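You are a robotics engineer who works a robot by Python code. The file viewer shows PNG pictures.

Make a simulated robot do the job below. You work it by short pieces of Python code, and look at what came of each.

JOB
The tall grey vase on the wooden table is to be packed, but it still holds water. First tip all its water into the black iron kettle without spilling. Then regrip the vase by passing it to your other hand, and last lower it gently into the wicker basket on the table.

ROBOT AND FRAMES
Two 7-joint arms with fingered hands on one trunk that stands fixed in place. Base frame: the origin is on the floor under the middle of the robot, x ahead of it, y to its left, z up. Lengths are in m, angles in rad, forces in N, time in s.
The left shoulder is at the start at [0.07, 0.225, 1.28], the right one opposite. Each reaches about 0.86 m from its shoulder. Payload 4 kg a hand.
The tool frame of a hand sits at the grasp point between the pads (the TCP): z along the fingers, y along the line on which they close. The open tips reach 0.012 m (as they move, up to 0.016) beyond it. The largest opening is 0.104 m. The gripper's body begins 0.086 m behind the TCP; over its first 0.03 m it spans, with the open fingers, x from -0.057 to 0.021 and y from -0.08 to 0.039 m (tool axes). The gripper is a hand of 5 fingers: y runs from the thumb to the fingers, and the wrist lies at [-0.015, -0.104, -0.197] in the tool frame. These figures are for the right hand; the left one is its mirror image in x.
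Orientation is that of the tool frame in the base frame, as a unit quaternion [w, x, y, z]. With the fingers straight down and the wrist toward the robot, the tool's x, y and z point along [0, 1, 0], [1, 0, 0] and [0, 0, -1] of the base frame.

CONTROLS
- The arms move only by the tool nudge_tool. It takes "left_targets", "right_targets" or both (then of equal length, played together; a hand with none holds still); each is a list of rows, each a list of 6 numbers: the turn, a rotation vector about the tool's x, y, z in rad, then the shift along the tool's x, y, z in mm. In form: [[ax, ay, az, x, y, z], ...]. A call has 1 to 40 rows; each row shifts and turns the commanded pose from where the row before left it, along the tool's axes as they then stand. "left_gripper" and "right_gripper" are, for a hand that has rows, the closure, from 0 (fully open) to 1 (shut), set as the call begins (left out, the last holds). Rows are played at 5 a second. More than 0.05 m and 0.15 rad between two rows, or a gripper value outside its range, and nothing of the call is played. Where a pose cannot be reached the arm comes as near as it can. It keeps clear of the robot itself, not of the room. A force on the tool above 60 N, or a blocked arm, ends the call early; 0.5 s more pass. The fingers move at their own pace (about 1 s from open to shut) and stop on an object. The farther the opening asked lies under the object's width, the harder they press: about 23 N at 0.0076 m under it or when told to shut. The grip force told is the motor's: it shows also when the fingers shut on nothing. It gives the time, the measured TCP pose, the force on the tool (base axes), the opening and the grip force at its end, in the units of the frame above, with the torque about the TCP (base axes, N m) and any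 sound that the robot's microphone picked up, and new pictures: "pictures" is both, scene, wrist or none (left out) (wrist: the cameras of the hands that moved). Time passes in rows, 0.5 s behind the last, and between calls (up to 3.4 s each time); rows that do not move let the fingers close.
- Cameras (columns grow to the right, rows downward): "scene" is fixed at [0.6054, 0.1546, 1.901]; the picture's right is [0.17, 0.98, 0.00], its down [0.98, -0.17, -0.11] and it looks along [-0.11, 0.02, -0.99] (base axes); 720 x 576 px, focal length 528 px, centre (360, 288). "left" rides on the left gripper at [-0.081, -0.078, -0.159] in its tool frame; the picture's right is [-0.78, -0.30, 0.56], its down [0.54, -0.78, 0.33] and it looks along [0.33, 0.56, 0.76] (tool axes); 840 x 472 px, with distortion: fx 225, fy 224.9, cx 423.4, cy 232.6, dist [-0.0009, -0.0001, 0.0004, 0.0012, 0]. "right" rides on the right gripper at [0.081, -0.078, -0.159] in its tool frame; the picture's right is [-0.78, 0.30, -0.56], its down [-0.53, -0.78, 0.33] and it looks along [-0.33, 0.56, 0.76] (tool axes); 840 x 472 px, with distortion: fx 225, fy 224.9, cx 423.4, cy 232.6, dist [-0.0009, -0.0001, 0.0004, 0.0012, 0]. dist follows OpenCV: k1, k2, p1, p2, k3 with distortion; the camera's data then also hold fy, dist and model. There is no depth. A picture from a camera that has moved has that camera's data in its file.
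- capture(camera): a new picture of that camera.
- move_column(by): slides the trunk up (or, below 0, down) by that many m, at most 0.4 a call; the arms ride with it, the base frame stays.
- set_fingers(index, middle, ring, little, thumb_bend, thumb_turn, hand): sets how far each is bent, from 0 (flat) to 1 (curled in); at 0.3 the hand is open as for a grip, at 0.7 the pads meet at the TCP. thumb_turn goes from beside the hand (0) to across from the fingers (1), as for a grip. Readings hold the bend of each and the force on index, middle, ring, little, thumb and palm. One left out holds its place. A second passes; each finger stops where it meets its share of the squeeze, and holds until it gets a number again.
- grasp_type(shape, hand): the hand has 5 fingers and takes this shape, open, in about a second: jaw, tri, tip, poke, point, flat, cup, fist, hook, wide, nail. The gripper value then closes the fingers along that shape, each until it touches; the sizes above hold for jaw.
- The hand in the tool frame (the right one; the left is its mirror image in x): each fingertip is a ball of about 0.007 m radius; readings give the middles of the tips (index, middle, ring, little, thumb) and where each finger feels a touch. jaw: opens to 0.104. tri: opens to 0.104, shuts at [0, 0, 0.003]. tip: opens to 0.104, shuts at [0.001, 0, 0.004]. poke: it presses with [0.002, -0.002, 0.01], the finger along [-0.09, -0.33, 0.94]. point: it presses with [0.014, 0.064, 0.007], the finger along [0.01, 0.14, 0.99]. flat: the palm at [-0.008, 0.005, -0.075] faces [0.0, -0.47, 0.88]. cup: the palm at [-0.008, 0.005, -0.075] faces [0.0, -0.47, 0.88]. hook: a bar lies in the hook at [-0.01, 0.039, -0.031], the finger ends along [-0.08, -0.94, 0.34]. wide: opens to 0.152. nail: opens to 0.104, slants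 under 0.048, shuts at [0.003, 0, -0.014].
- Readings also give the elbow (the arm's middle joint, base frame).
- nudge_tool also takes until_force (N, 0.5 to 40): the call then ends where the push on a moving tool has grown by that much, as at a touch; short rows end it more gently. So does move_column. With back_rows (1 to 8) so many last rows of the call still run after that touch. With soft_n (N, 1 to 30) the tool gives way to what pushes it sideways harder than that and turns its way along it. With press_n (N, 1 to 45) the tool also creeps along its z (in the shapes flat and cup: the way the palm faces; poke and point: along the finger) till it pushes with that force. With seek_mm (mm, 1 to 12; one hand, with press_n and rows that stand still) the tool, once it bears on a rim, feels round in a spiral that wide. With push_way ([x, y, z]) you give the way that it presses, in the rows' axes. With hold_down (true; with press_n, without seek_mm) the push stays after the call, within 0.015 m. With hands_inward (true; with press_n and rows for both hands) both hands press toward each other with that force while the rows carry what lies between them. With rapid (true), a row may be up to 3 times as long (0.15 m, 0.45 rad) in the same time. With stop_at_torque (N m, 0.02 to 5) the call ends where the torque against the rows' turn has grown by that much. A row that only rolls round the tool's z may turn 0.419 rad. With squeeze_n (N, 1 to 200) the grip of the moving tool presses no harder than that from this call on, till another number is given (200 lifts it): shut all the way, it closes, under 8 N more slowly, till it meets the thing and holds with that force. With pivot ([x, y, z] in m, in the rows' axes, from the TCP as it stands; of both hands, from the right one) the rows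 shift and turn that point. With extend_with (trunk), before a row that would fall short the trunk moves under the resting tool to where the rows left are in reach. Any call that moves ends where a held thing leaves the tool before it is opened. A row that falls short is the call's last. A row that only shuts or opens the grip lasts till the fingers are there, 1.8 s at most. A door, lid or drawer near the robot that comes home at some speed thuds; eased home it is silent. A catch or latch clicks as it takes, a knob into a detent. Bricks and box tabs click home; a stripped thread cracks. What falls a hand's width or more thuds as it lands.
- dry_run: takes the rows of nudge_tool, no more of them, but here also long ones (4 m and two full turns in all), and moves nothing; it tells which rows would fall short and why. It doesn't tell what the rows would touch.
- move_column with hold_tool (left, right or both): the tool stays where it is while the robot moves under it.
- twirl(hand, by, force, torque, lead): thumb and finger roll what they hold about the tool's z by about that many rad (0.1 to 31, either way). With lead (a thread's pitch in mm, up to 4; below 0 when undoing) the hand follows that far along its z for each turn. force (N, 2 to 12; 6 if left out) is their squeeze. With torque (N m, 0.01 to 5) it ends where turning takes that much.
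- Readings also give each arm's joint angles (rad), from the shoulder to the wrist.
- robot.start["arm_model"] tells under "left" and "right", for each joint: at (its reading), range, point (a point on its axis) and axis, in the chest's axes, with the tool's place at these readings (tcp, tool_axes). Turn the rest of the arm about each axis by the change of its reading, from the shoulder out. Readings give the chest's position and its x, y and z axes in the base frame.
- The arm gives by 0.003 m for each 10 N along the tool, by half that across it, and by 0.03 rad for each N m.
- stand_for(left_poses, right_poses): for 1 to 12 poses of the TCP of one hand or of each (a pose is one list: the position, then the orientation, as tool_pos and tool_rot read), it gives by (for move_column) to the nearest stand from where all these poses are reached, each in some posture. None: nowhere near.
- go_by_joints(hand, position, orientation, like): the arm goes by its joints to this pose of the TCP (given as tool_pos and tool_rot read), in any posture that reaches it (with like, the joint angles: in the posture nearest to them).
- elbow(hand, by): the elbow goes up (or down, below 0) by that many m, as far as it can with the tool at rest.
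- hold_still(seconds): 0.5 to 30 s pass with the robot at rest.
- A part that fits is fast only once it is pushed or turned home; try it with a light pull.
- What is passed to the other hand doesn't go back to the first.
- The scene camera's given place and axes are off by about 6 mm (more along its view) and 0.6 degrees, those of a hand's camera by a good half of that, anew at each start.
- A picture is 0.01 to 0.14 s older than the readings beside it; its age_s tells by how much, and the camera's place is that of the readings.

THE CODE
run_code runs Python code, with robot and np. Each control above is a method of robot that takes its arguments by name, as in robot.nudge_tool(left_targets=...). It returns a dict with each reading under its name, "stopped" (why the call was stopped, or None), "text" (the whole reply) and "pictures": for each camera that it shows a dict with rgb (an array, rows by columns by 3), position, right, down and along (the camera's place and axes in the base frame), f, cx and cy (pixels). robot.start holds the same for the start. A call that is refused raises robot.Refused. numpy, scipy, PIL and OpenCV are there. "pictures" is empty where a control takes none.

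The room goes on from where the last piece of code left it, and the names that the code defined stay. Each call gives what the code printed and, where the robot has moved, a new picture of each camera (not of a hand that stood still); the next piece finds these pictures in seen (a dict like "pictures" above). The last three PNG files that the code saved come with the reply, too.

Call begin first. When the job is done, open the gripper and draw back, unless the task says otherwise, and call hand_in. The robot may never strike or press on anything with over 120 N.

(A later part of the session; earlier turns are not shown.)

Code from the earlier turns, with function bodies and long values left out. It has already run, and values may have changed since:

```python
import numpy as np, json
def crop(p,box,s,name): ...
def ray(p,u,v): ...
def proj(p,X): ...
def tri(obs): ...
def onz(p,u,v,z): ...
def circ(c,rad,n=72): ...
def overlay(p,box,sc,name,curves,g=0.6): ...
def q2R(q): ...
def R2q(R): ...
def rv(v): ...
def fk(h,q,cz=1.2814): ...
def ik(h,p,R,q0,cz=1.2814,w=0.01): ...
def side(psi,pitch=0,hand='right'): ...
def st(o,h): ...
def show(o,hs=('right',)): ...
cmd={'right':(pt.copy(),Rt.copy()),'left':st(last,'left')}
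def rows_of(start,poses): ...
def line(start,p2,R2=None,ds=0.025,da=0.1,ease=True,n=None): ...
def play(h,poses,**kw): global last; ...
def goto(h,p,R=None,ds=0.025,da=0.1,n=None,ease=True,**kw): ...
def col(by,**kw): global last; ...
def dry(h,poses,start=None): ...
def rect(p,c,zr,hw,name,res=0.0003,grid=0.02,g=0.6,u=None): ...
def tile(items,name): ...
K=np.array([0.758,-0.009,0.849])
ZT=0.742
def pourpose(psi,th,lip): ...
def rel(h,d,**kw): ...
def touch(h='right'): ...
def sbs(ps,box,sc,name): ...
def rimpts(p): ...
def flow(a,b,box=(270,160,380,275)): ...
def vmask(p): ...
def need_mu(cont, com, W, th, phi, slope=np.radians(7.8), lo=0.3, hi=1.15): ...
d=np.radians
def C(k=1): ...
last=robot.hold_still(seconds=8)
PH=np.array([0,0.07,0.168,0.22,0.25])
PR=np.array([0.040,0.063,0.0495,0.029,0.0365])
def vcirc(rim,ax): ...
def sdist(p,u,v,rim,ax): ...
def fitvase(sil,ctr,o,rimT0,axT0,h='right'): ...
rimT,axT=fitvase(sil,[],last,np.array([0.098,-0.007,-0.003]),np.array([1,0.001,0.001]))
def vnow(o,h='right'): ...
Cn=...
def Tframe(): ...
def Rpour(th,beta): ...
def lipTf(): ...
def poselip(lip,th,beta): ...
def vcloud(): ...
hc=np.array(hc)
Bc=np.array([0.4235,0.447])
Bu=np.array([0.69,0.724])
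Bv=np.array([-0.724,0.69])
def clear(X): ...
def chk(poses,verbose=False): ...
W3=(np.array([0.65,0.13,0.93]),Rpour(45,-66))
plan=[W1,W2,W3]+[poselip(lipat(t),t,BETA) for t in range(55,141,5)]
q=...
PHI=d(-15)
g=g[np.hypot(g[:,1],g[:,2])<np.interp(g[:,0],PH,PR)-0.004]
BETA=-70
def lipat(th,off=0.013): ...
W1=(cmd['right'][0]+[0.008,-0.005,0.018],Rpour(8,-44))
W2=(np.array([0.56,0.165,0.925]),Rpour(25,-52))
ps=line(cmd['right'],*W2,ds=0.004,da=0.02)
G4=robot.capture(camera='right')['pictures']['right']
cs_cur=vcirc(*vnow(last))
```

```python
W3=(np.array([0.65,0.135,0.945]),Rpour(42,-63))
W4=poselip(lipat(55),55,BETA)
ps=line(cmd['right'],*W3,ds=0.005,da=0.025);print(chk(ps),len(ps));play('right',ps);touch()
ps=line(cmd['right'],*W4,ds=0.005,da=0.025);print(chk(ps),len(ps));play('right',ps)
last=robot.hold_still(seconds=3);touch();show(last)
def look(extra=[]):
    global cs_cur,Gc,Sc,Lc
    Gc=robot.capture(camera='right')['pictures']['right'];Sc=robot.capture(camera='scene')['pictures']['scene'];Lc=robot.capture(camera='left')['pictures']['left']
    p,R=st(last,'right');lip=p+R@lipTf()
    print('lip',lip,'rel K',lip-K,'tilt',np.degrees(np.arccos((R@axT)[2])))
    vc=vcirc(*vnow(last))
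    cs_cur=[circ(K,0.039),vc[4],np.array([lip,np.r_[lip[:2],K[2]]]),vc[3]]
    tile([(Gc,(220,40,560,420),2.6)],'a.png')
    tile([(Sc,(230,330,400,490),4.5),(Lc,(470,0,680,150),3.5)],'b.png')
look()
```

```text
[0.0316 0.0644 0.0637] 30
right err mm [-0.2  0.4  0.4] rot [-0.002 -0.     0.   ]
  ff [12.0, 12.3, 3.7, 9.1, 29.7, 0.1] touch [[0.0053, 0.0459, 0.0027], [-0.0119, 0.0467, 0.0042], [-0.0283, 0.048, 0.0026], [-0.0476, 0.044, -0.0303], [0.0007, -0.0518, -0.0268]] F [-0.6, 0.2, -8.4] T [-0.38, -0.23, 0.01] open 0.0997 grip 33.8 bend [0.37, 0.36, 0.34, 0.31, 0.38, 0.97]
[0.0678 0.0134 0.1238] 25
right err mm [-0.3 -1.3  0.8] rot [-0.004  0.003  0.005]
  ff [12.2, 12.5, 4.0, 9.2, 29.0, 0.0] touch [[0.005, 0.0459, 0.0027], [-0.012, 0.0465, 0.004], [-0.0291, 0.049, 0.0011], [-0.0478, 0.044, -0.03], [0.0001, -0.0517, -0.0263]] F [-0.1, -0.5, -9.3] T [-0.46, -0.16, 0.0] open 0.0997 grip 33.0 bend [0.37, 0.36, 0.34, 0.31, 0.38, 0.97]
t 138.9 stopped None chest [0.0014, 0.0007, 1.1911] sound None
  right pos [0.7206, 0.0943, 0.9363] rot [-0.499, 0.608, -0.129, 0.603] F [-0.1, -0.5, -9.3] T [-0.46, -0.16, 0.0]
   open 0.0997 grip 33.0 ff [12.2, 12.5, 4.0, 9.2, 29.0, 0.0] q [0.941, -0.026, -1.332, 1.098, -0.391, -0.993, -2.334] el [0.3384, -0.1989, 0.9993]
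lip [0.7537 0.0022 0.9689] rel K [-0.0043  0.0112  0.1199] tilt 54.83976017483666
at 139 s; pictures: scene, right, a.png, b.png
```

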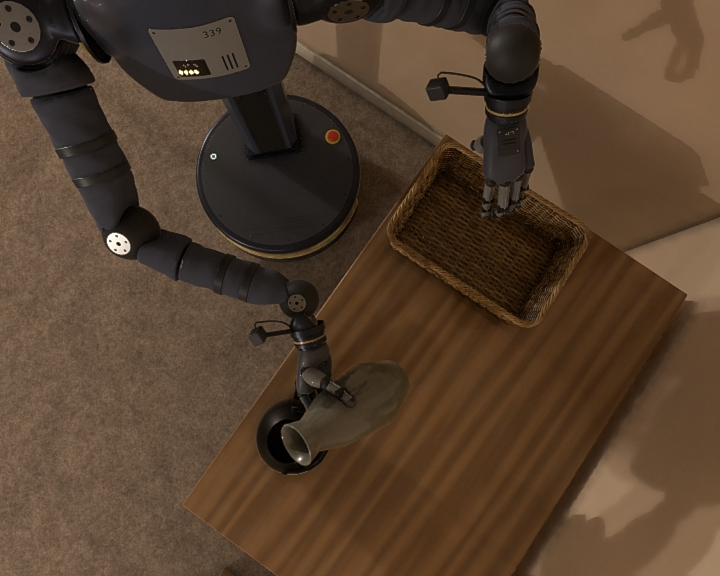

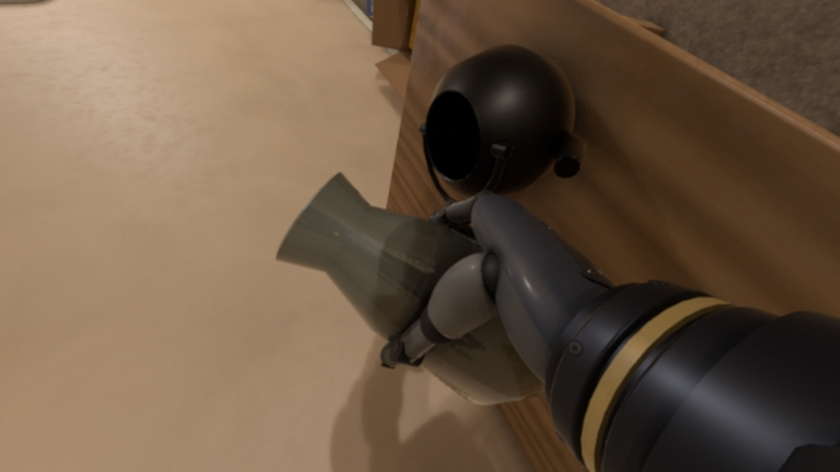

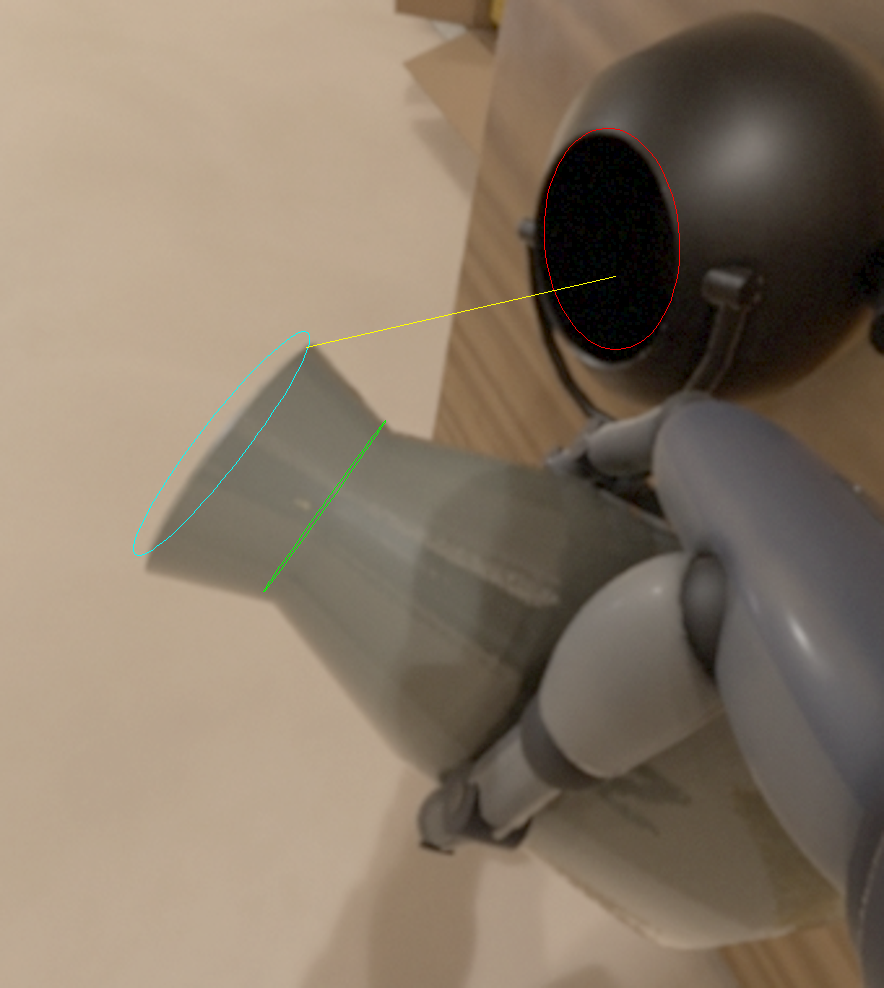

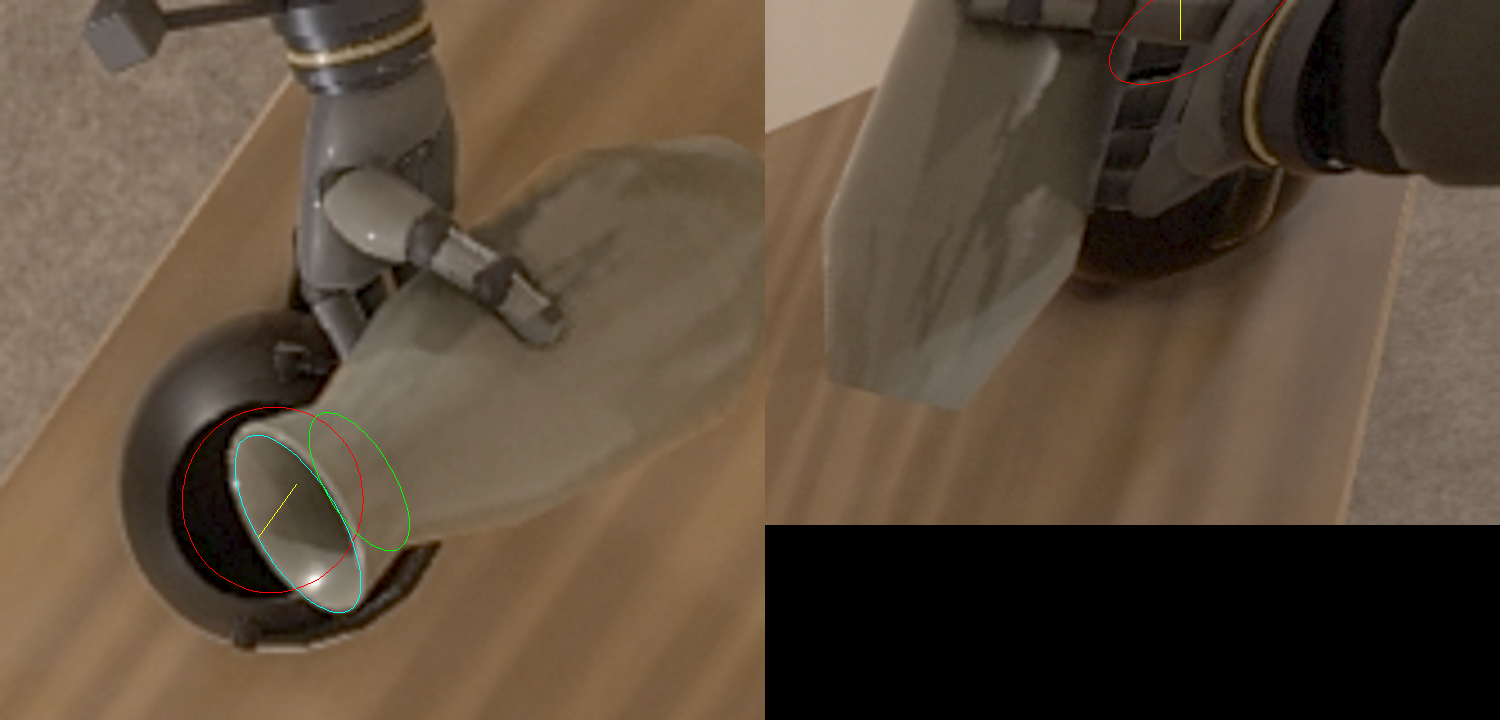

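```python
K=np.array([0.762,-0.011,0.85])
TH=55
def tilt(to,rate=0.6,off=0.013):
    global TH
    n=max(2,int(np.ceil(abs(to-TH)/rate)))
    ps=[poselip(lipat(t,off),t,BETA) for t in np.linspace(TH,to,n+1)[1:]]
    print('clear',chk(ps));play('right',ps)
    if not last['stopped']:TH=to
def weigh(s=3):
    global last
    last=robot.hold_still(seconds=s)
    print('th',TH,'F',last['right_contact_force'],'T',last['right_wrist_torque'],'ff',last['right_finger forces'],[(k,last[k]) for k in last if 'sound' in k or 'heard' in k])
goto('right',*poselip(lipat(55),55,BETA),ds=0.002)
tilt(65);weigh();tilt(72);weigh();look()
```

```text
right err mm [0.1 0.3 0.3] rot [-0.004  0.003  0.005]
clear [0.0795 0.0122 0.186 ]
right err mm [-1.  -0.5  1. ] rot [ 0.    -0.     0.004]
th 65 F [1.0, 0.4, -8.3] T [-0.43, -0.19, -0.01] ff [12.4, 12.8, 3.9, 9.2, 28.6, 0.0] []
clear [0.0912 0.012  0.1837]
right err mm [0.1 0.4 0.9] rot [ 0.002  0.004 -0.002]
th 72 F [-0.2, -0.2, -9.4] T [-0.48, -0.21, -0.01] ff [12.5, 12.8, 4.0, 9.1, 28.5, 0.1] []
lip [0.7577 0.0016 0.9298] rel K [-0.0043  0.0126  0.0798] tilt 72.154416256909
at 153 s; pictures: scene, right, a.png, b.png
```

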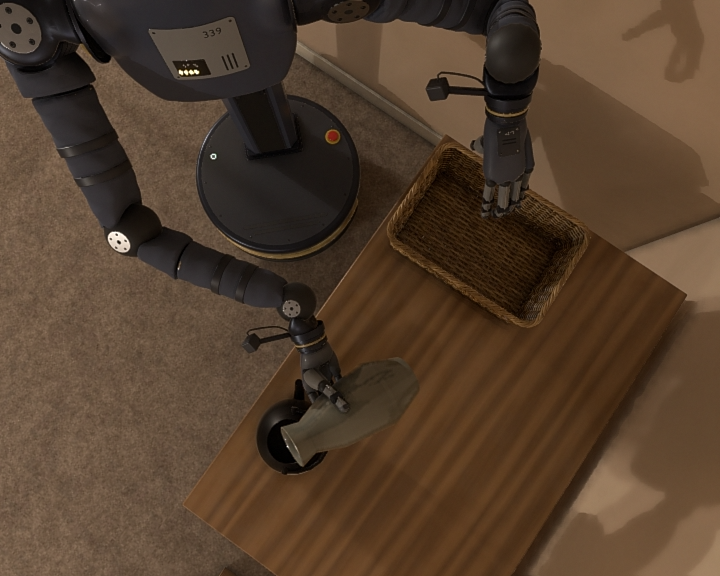

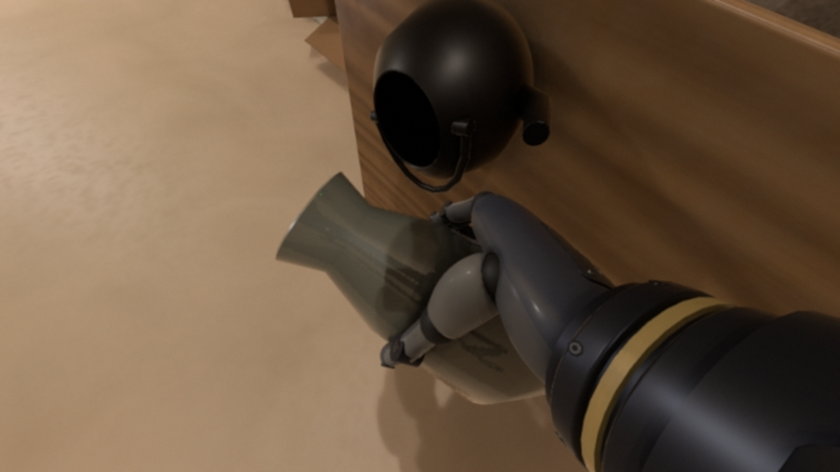

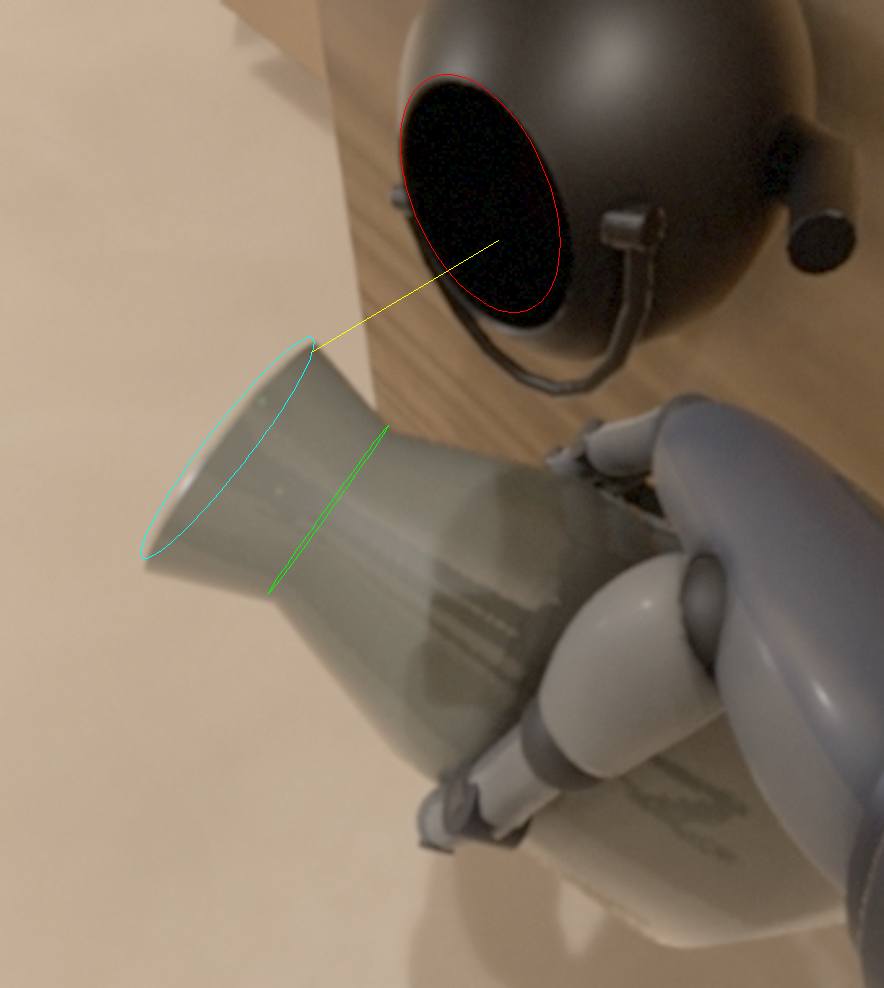

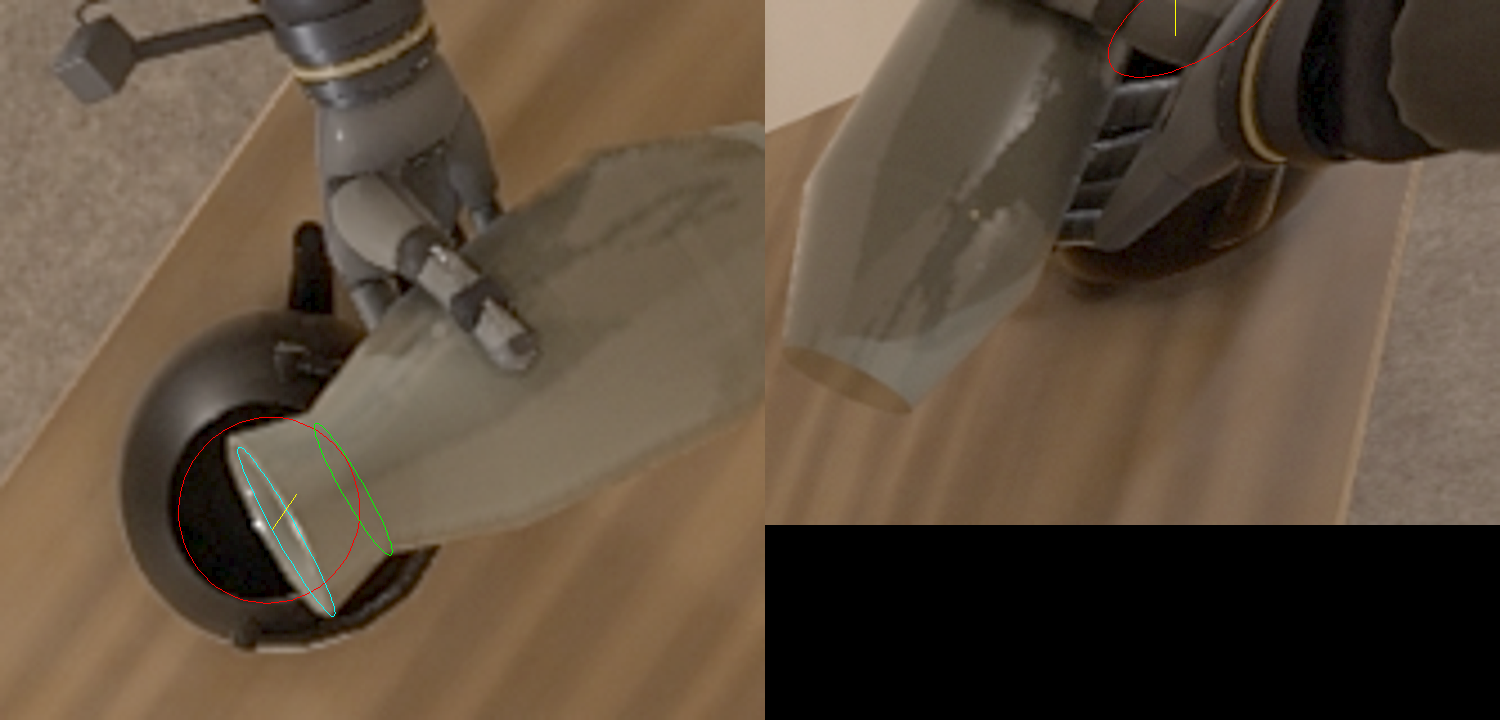

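```python
def steps(ths,rate=0.35,hold=2):
    global last
    ims=[]
    for t in ths:
        tilt(t,rate)
        if last['stopped']:break
        ims.append(robot.capture(camera='right')['pictures']['right'])
        weigh(hold)
    sbs(ims,(280,30,480,230),1.9,'c.png')
steps([75,77,79,81]);look()
```

```text
clear [0.0939 0.0121 0.1836]
right err mm [-0.1 -0.8  1. ] rot [ 0.001 -0.001  0.001]
th 75 F [-0.1, 1.0, -9.6] T [-0.43, -0.16, -0.04] ff [12.5, 12.8, 4.0, 9.0, 28.2, 0.0] []
clear [0.0957 0.0135 0.1837]
right err mm [ 0.2 -0.8  0.3] rot [-0.004  0.002  0.001]
th 77 F [-0.8, -0.4, -8.9] T [-0.45, -0.2, 0.01] ff [12.6, 12.8, 4.0, 8.8, 28.1, 0.0] []
clear [0.0982 0.0135 0.1841]
right err mm [-1.  -0.1 -0.4] rot [-0.    -0.003  0.001]
th 79 F [-0.6, -0.2, -9.4] T [-0.48, -0.21, -0.02] ff [12.5, 12.9, 4.0, 8.7, 28.0, 0.0] []
clear [0.1007 0.0132 0.1849]
right err mm [-0.4  0.5  0. ] rot [-0.002 -0.003 -0.002]
th 81 F [-0.2, -1.0, -9.2] T [-0.44, -0.19, 0.03] ff [12.7, 12.9, 3.9, 8.6, 27.9, 0.0] []
lip [0.7572 0.0019 0.9166] rel K [-0.0048  0.0129  0.0666] tilt 80.84507737733773
at 167 s; pictures: scene, right, c.png, a.png, b.png
```

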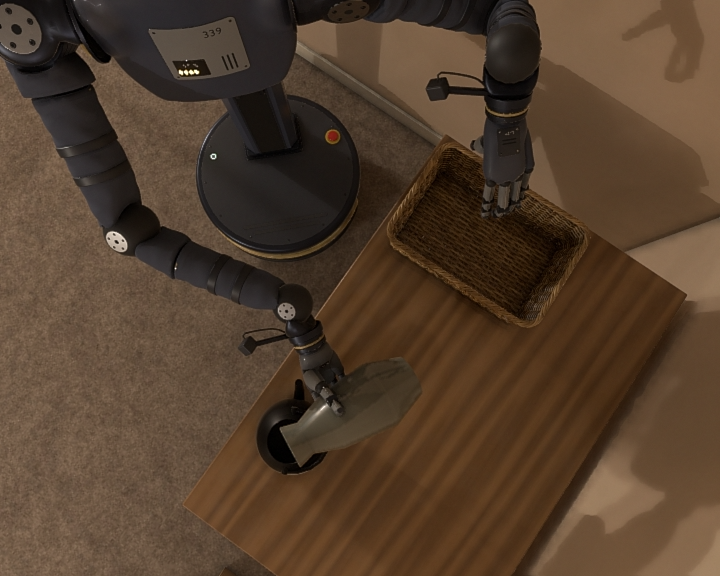

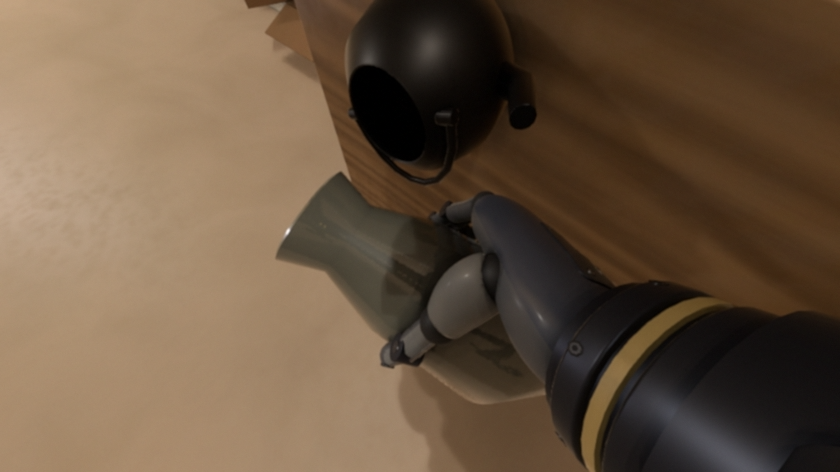

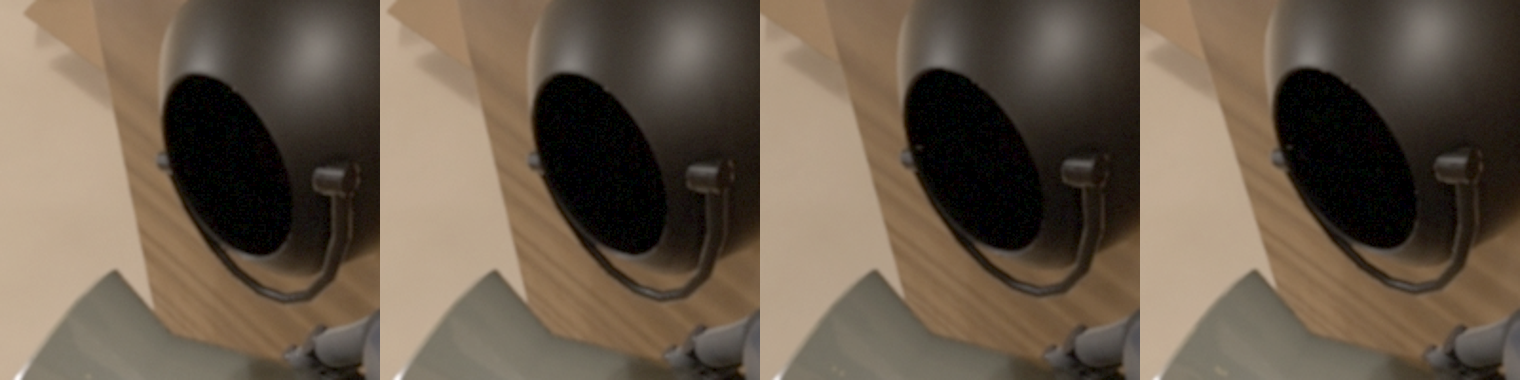

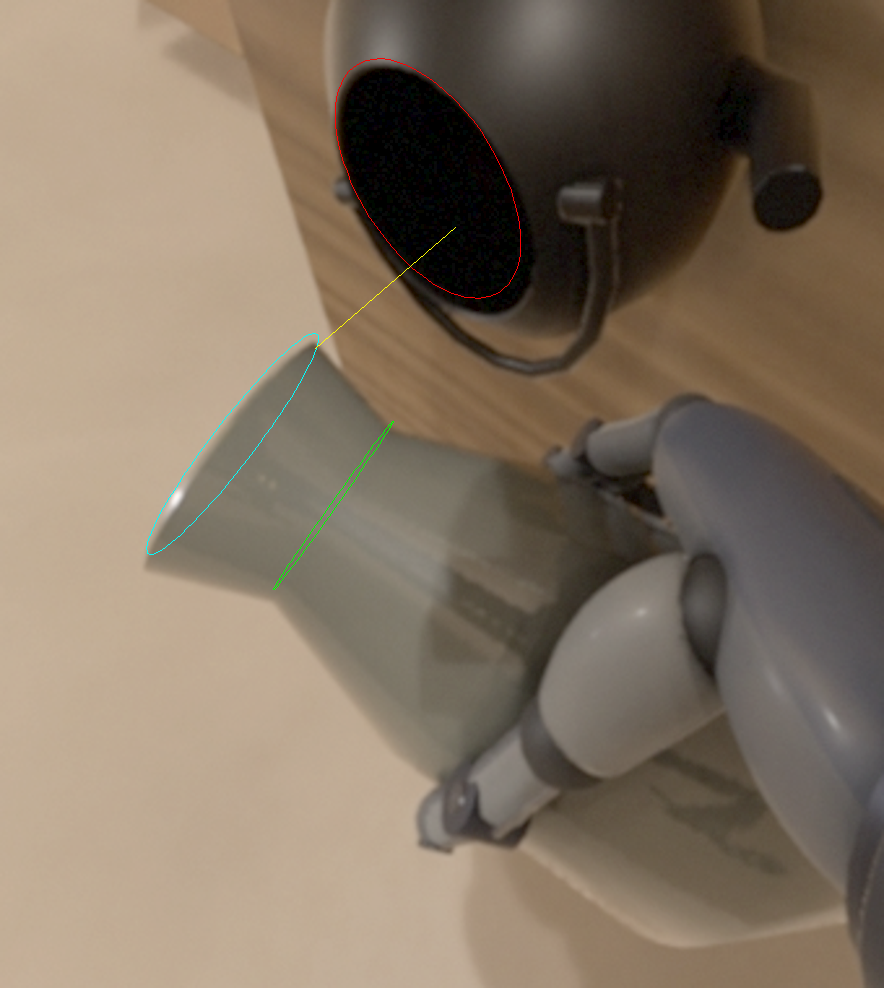

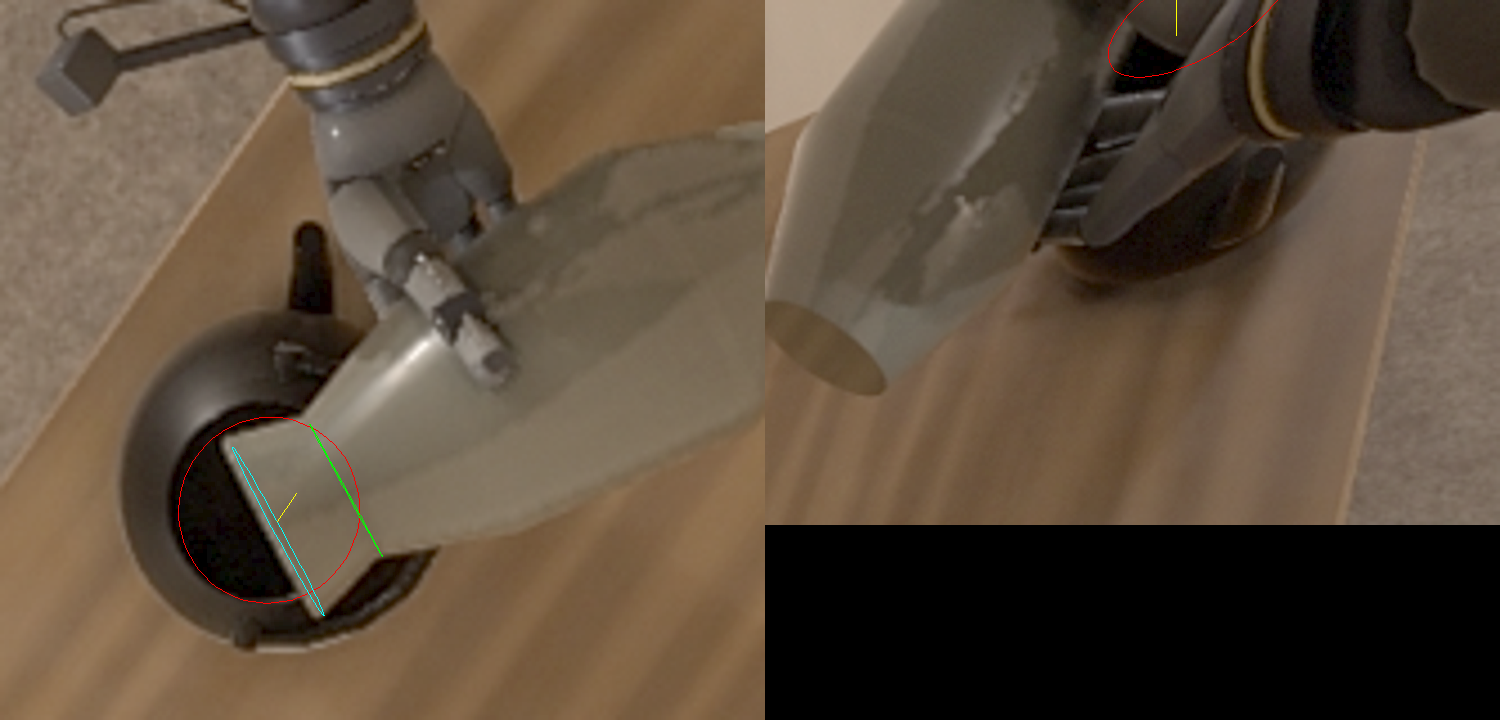

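```python
steps([82.5,84,85.5,87],rate=0.3);look()
```

```text
clear [0.1028 0.0129 0.1856]
right err mm [-0.3  0.6 -0.4] rot [ 0.    -0.004  0.004]
th 82.5 F [0.8, -0.6, -8.7] T [-0.44, -0.18, 0.02] ff [12.8, 12.9, 3.9, 8.4, 27.9, 0.0] []
clear [0.1042 0.0128 0.1864]
right err mm [ 0.5 -0.   0.1] rot [ 0.    -0.005  0.002]
th 84 F [-0.8, -1.0, -9.3] T [-0.41, -0.19, 0.0] ff [12.9, 12.9, 4.0, 8.4, 27.8, 0.0] []
clear [0.1056 0.0127 0.1872]
right err mm [ 0.2 -1.3 -0.6] rot [-0.    -0.001 -0.003]
th 85.5 F [0.2, 0.2, -8.4] T [-0.42, -0.15, -0.04] ff [12.9, 13.0, 3.9, 8.0, 27.6, 0.0] []
clear [0.1068 0.0124 0.1881]
right err mm [ 0.2 -0.5 -0.3] rot [ 0.001 -0.006 -0.003]
th 87 F [1.3, 0.4, -9.4] T [-0.44, -0.18, 0.01] ff [13.0, 13.0, 4.0, 7.9, 27.6, 0.0] []
lip [0.7581 0.0022 0.9067] rel K [-0.0039  0.0132  0.0567] tilt 86.89573141325918
at 182 s; pictures: scene, right, c.png, a.png, b.png
```

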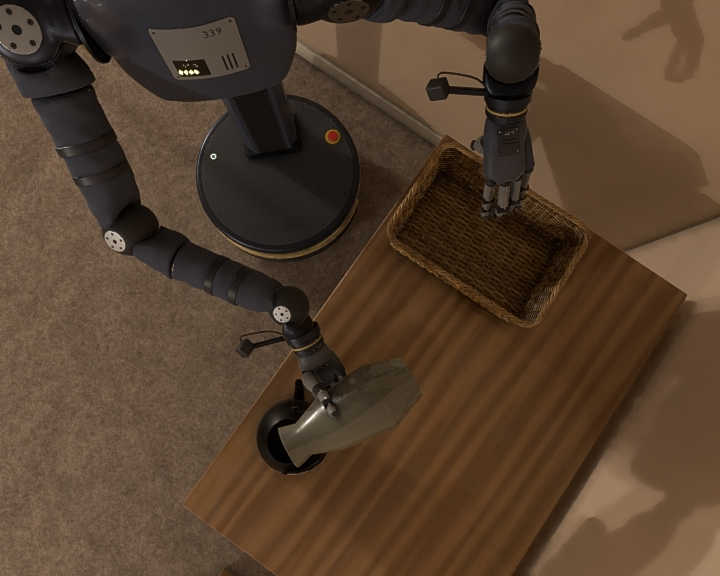

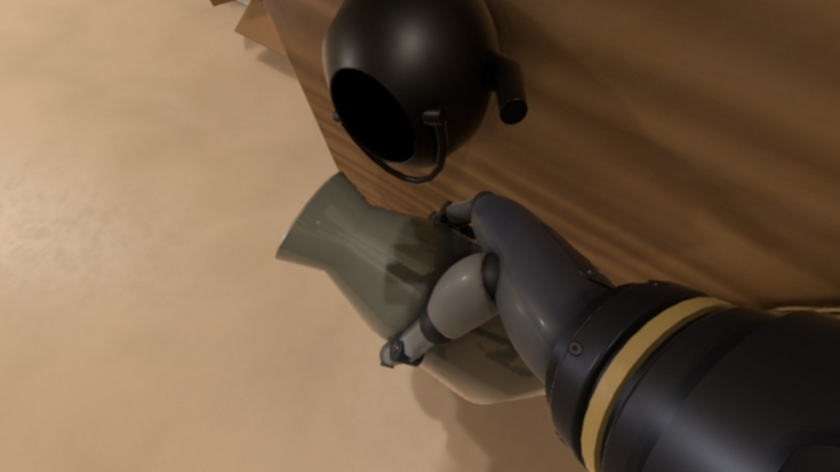

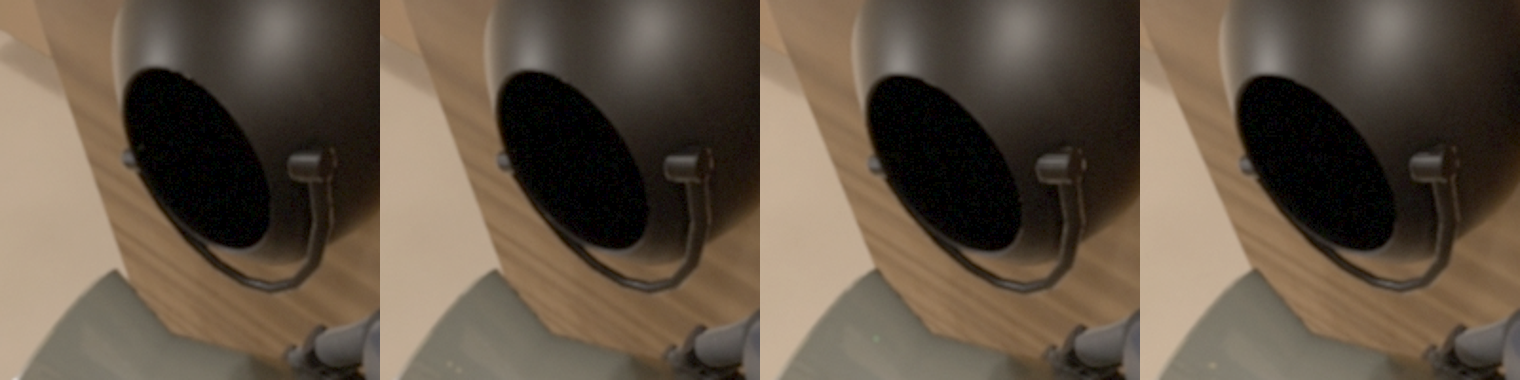

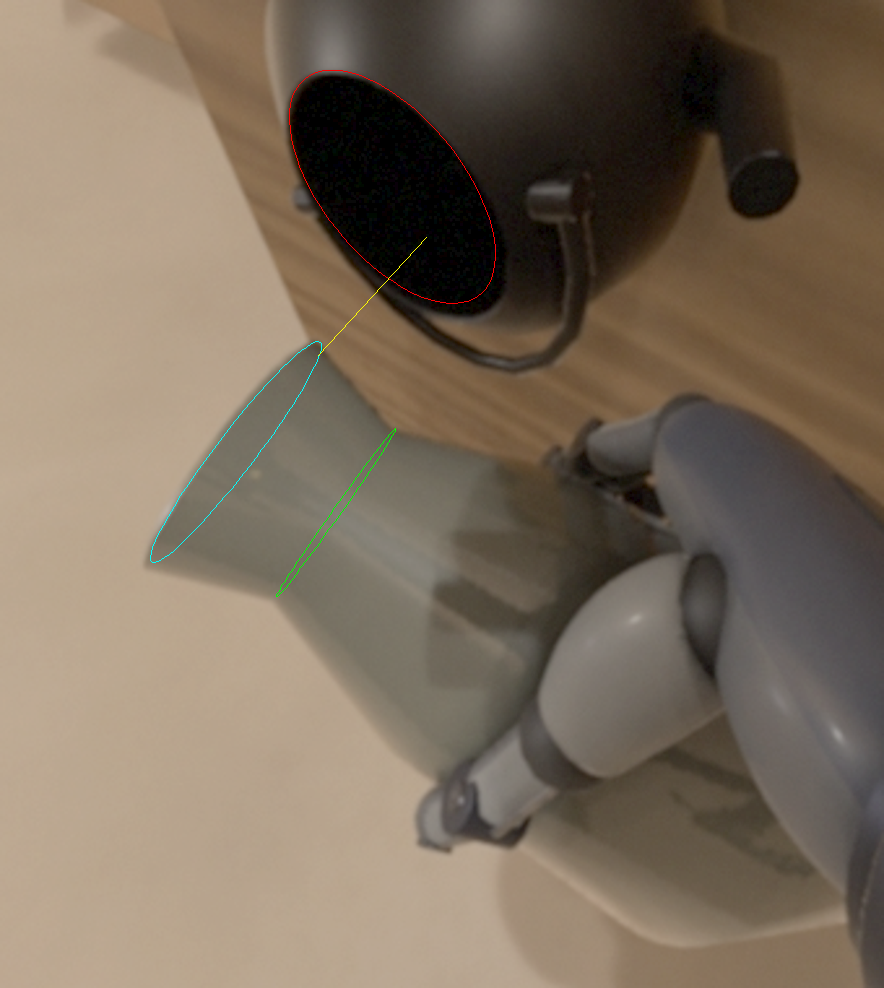

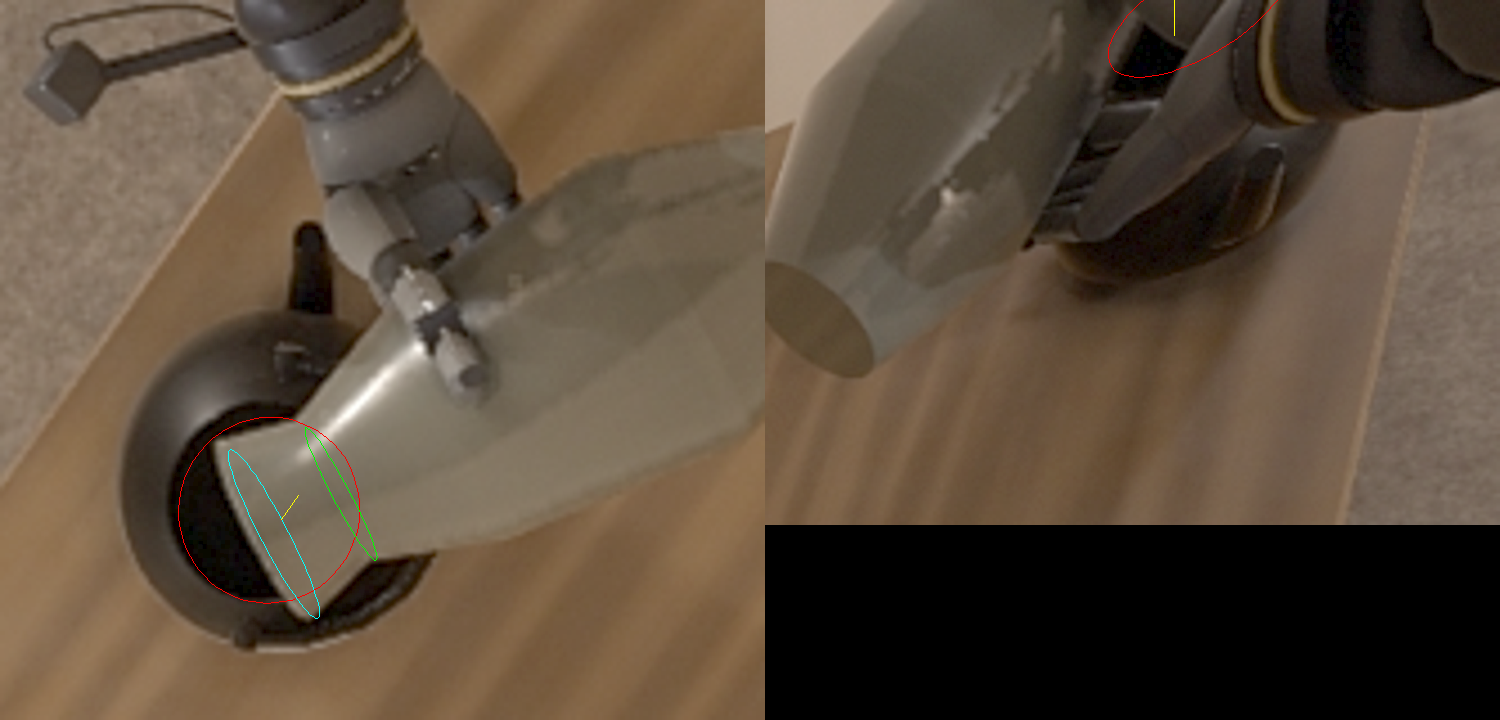

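```python
steps([88.5,90,91.5,93],rate=0.3);look()
```

```text
clear [0.1078 0.0124 0.1891]
right err mm [ 1.3 -0.5 -0.1] rot [-0.003 -0.002 -0.003]
th 88.5 F [-0.1, 0.3, -9.0] T [-0.45, -0.16, -0.01] ff [12.9, 13.1, 3.9, 7.7, 27.5, 0.1] []
clear [0.1088 0.0124 0.1901]
right err mm [ 1.  -0.3  0.1] rot [-0.002 -0.004 -0.005]
th 90 F [0.5, 0.1, -8.5] T [-0.42, -0.16, 0.0] ff [13.1, 13.1, 4.0, 7.7, 27.5, 0.0] []
clear [0.1097 0.0126 0.1913]
right err mm [ 2.1 -0.9  0.6] rot [ 0.    -0.003 -0.004]
th 91.5 F [0.2, -0.4, -7.7] T [-0.42, -0.16, 0.01] ff [13.0, 12.9, 3.9, 7.6, 27.3, 0.1] []
clear [0.1099 0.0128 0.1926]
right err mm [ 1.4 -1.3  0.6] rot [-0.003 -0.002 -0.007]
th 93 F [0.2, 0.2, -9.8] T [-0.37, -0.16, 0.01] ff [13.1, 13.0, 3.9, 7.3, 27.4, 0.1] []
lip [0.7581 0.0004 0.8952] rel K [-0.0039  0.0114  0.0452] tilt 92.8041469932647
at 198 s; pictures: scene, right, c.png, a.png, b.png
```

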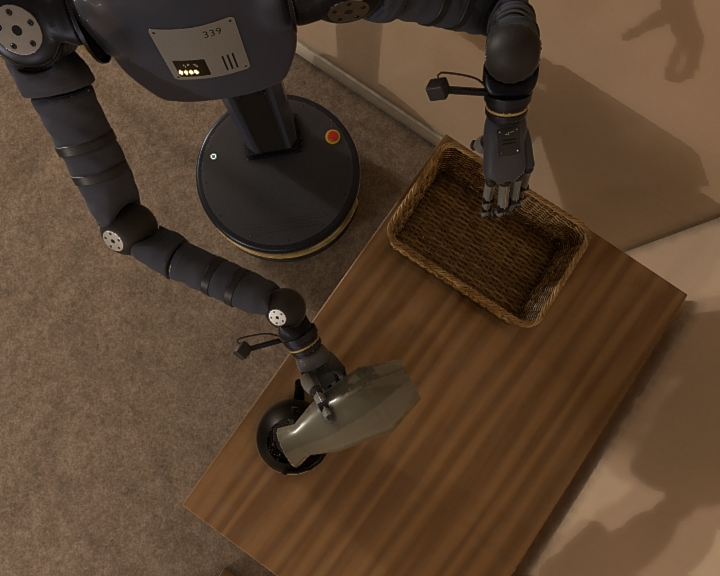

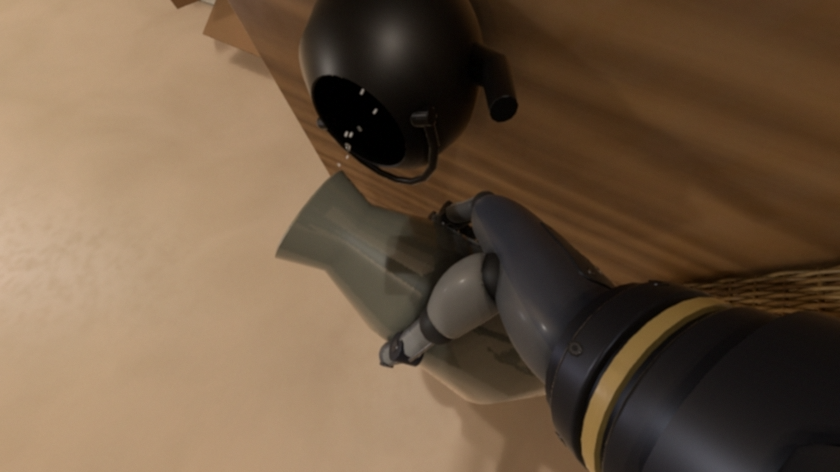

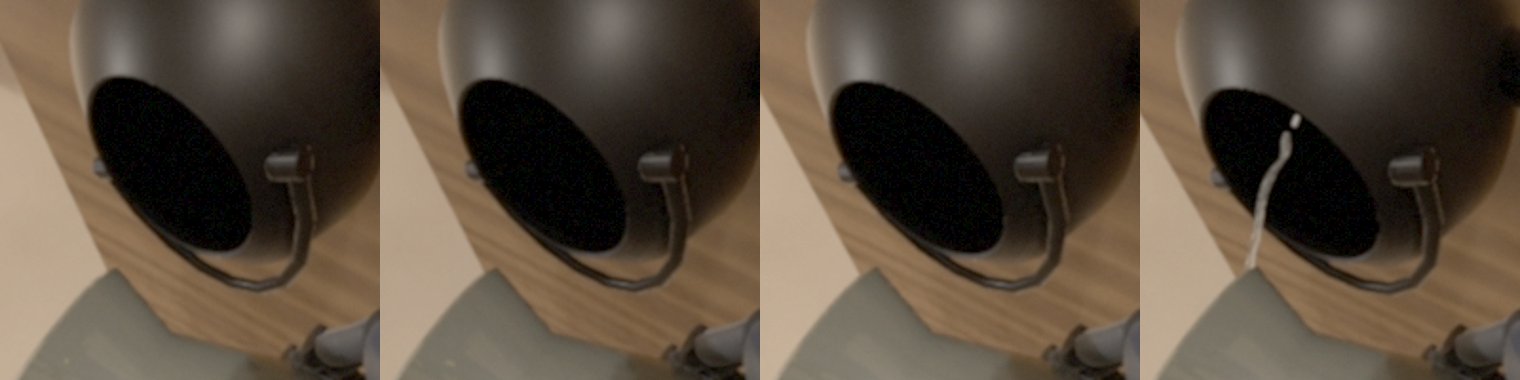

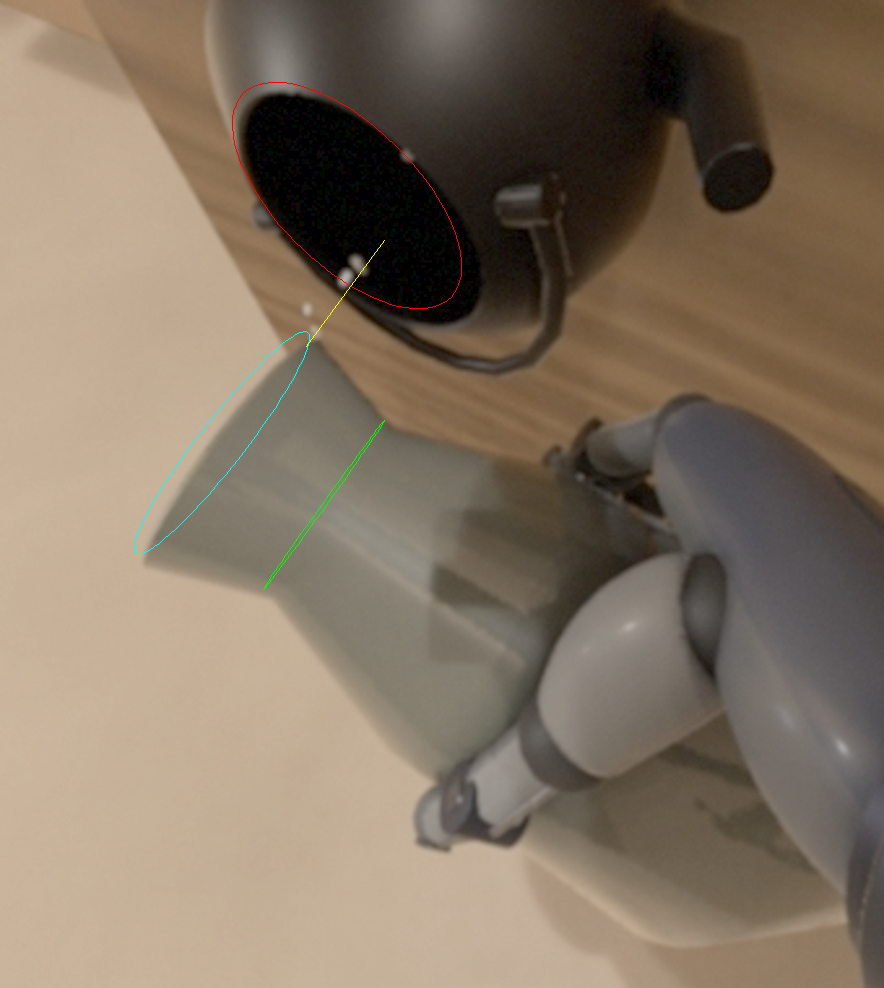

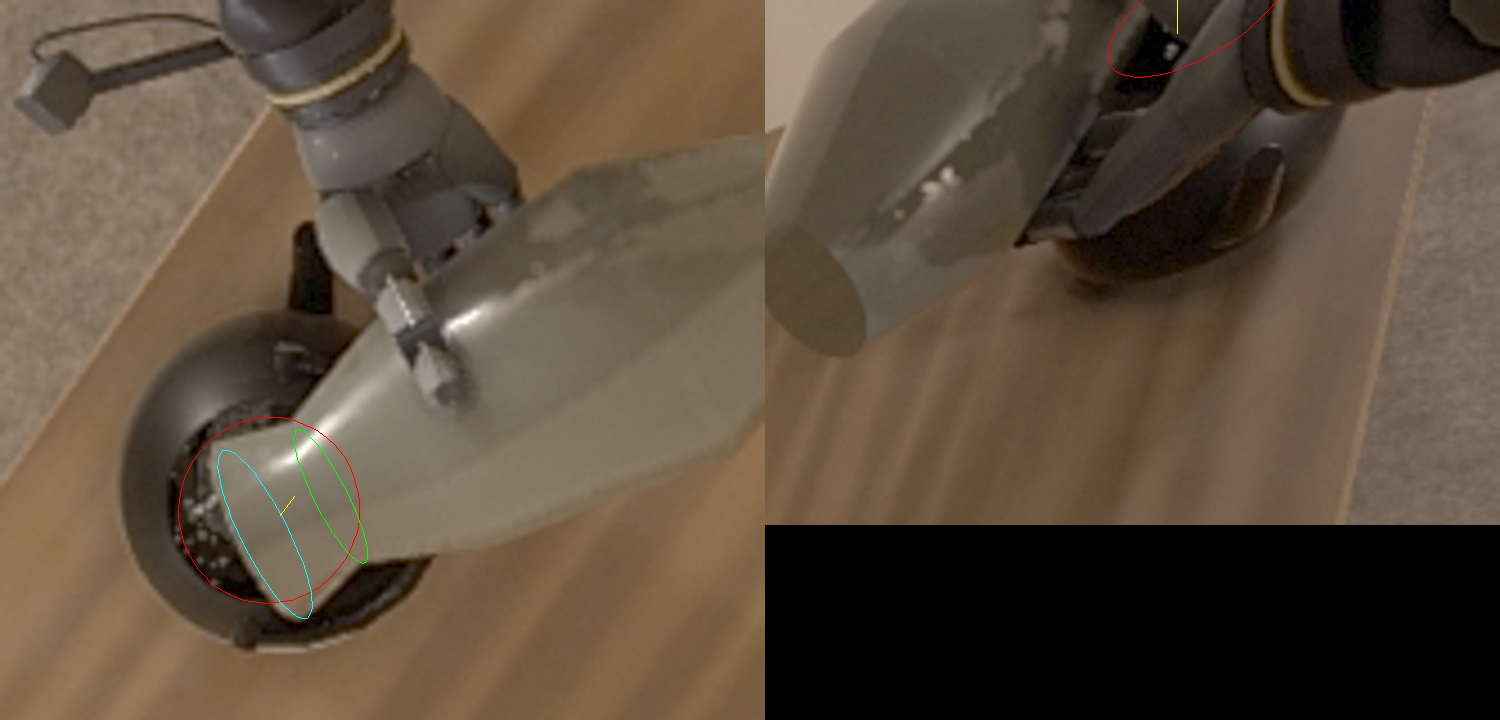

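```python
steps([95,97,99,101],rate=0.25,hold=1);look()
```

```text
clear [0.1084 0.0132 0.1939]
right err mm [1.2 0.6 0.8] rot [-0.003 -0.006  0.002]
th 95 F [0.2, -0.3, -8.3] T [-0.3, -0.15, 0.02] ff [13.3, 12.9, 3.8, 7.0, 27.6, 0.0] []
clear [0.1073 0.0139 0.1959]
right err mm [2.2 0.1 0.1] rot [-0.    -0.005 -0.001]
th 97 F [-0.5, 0.3, -8.3] T [-0.34, -0.15, 0.04] ff [13.3, 12.9, 3.4, 6.6, 27.6, 0.0] []
clear [0.1062 0.0149 0.1983]
right err mm [ 1.2 -0.3 -0.9] rot [-0.005 -0.004  0.001]
th 99 F [0.0, 0.0, -7.5] T [-0.25, -0.14, -0.02] ff [13.4, 12.8, 3.3, 6.4, 27.8, 0.1] []
clear [0.1057 0.0158 0.201 ]
right err mm [1.1 0.6 2. ] rot [-0.006 -0.004  0.   ]
th 101 F [0.0, 0.3, -6.8] T [-0.22, -0.12, -0.01] ff [13.4, 12.8, 3.2, 6.0, 27.8, 0.0] []
lip [0.7586 0.0012 0.8809] rel K [-0.0034  0.0122  0.0309] tilt 100.68268388073268
at 218 s; pictures: scene, right, c.png, a.png, b.png
```

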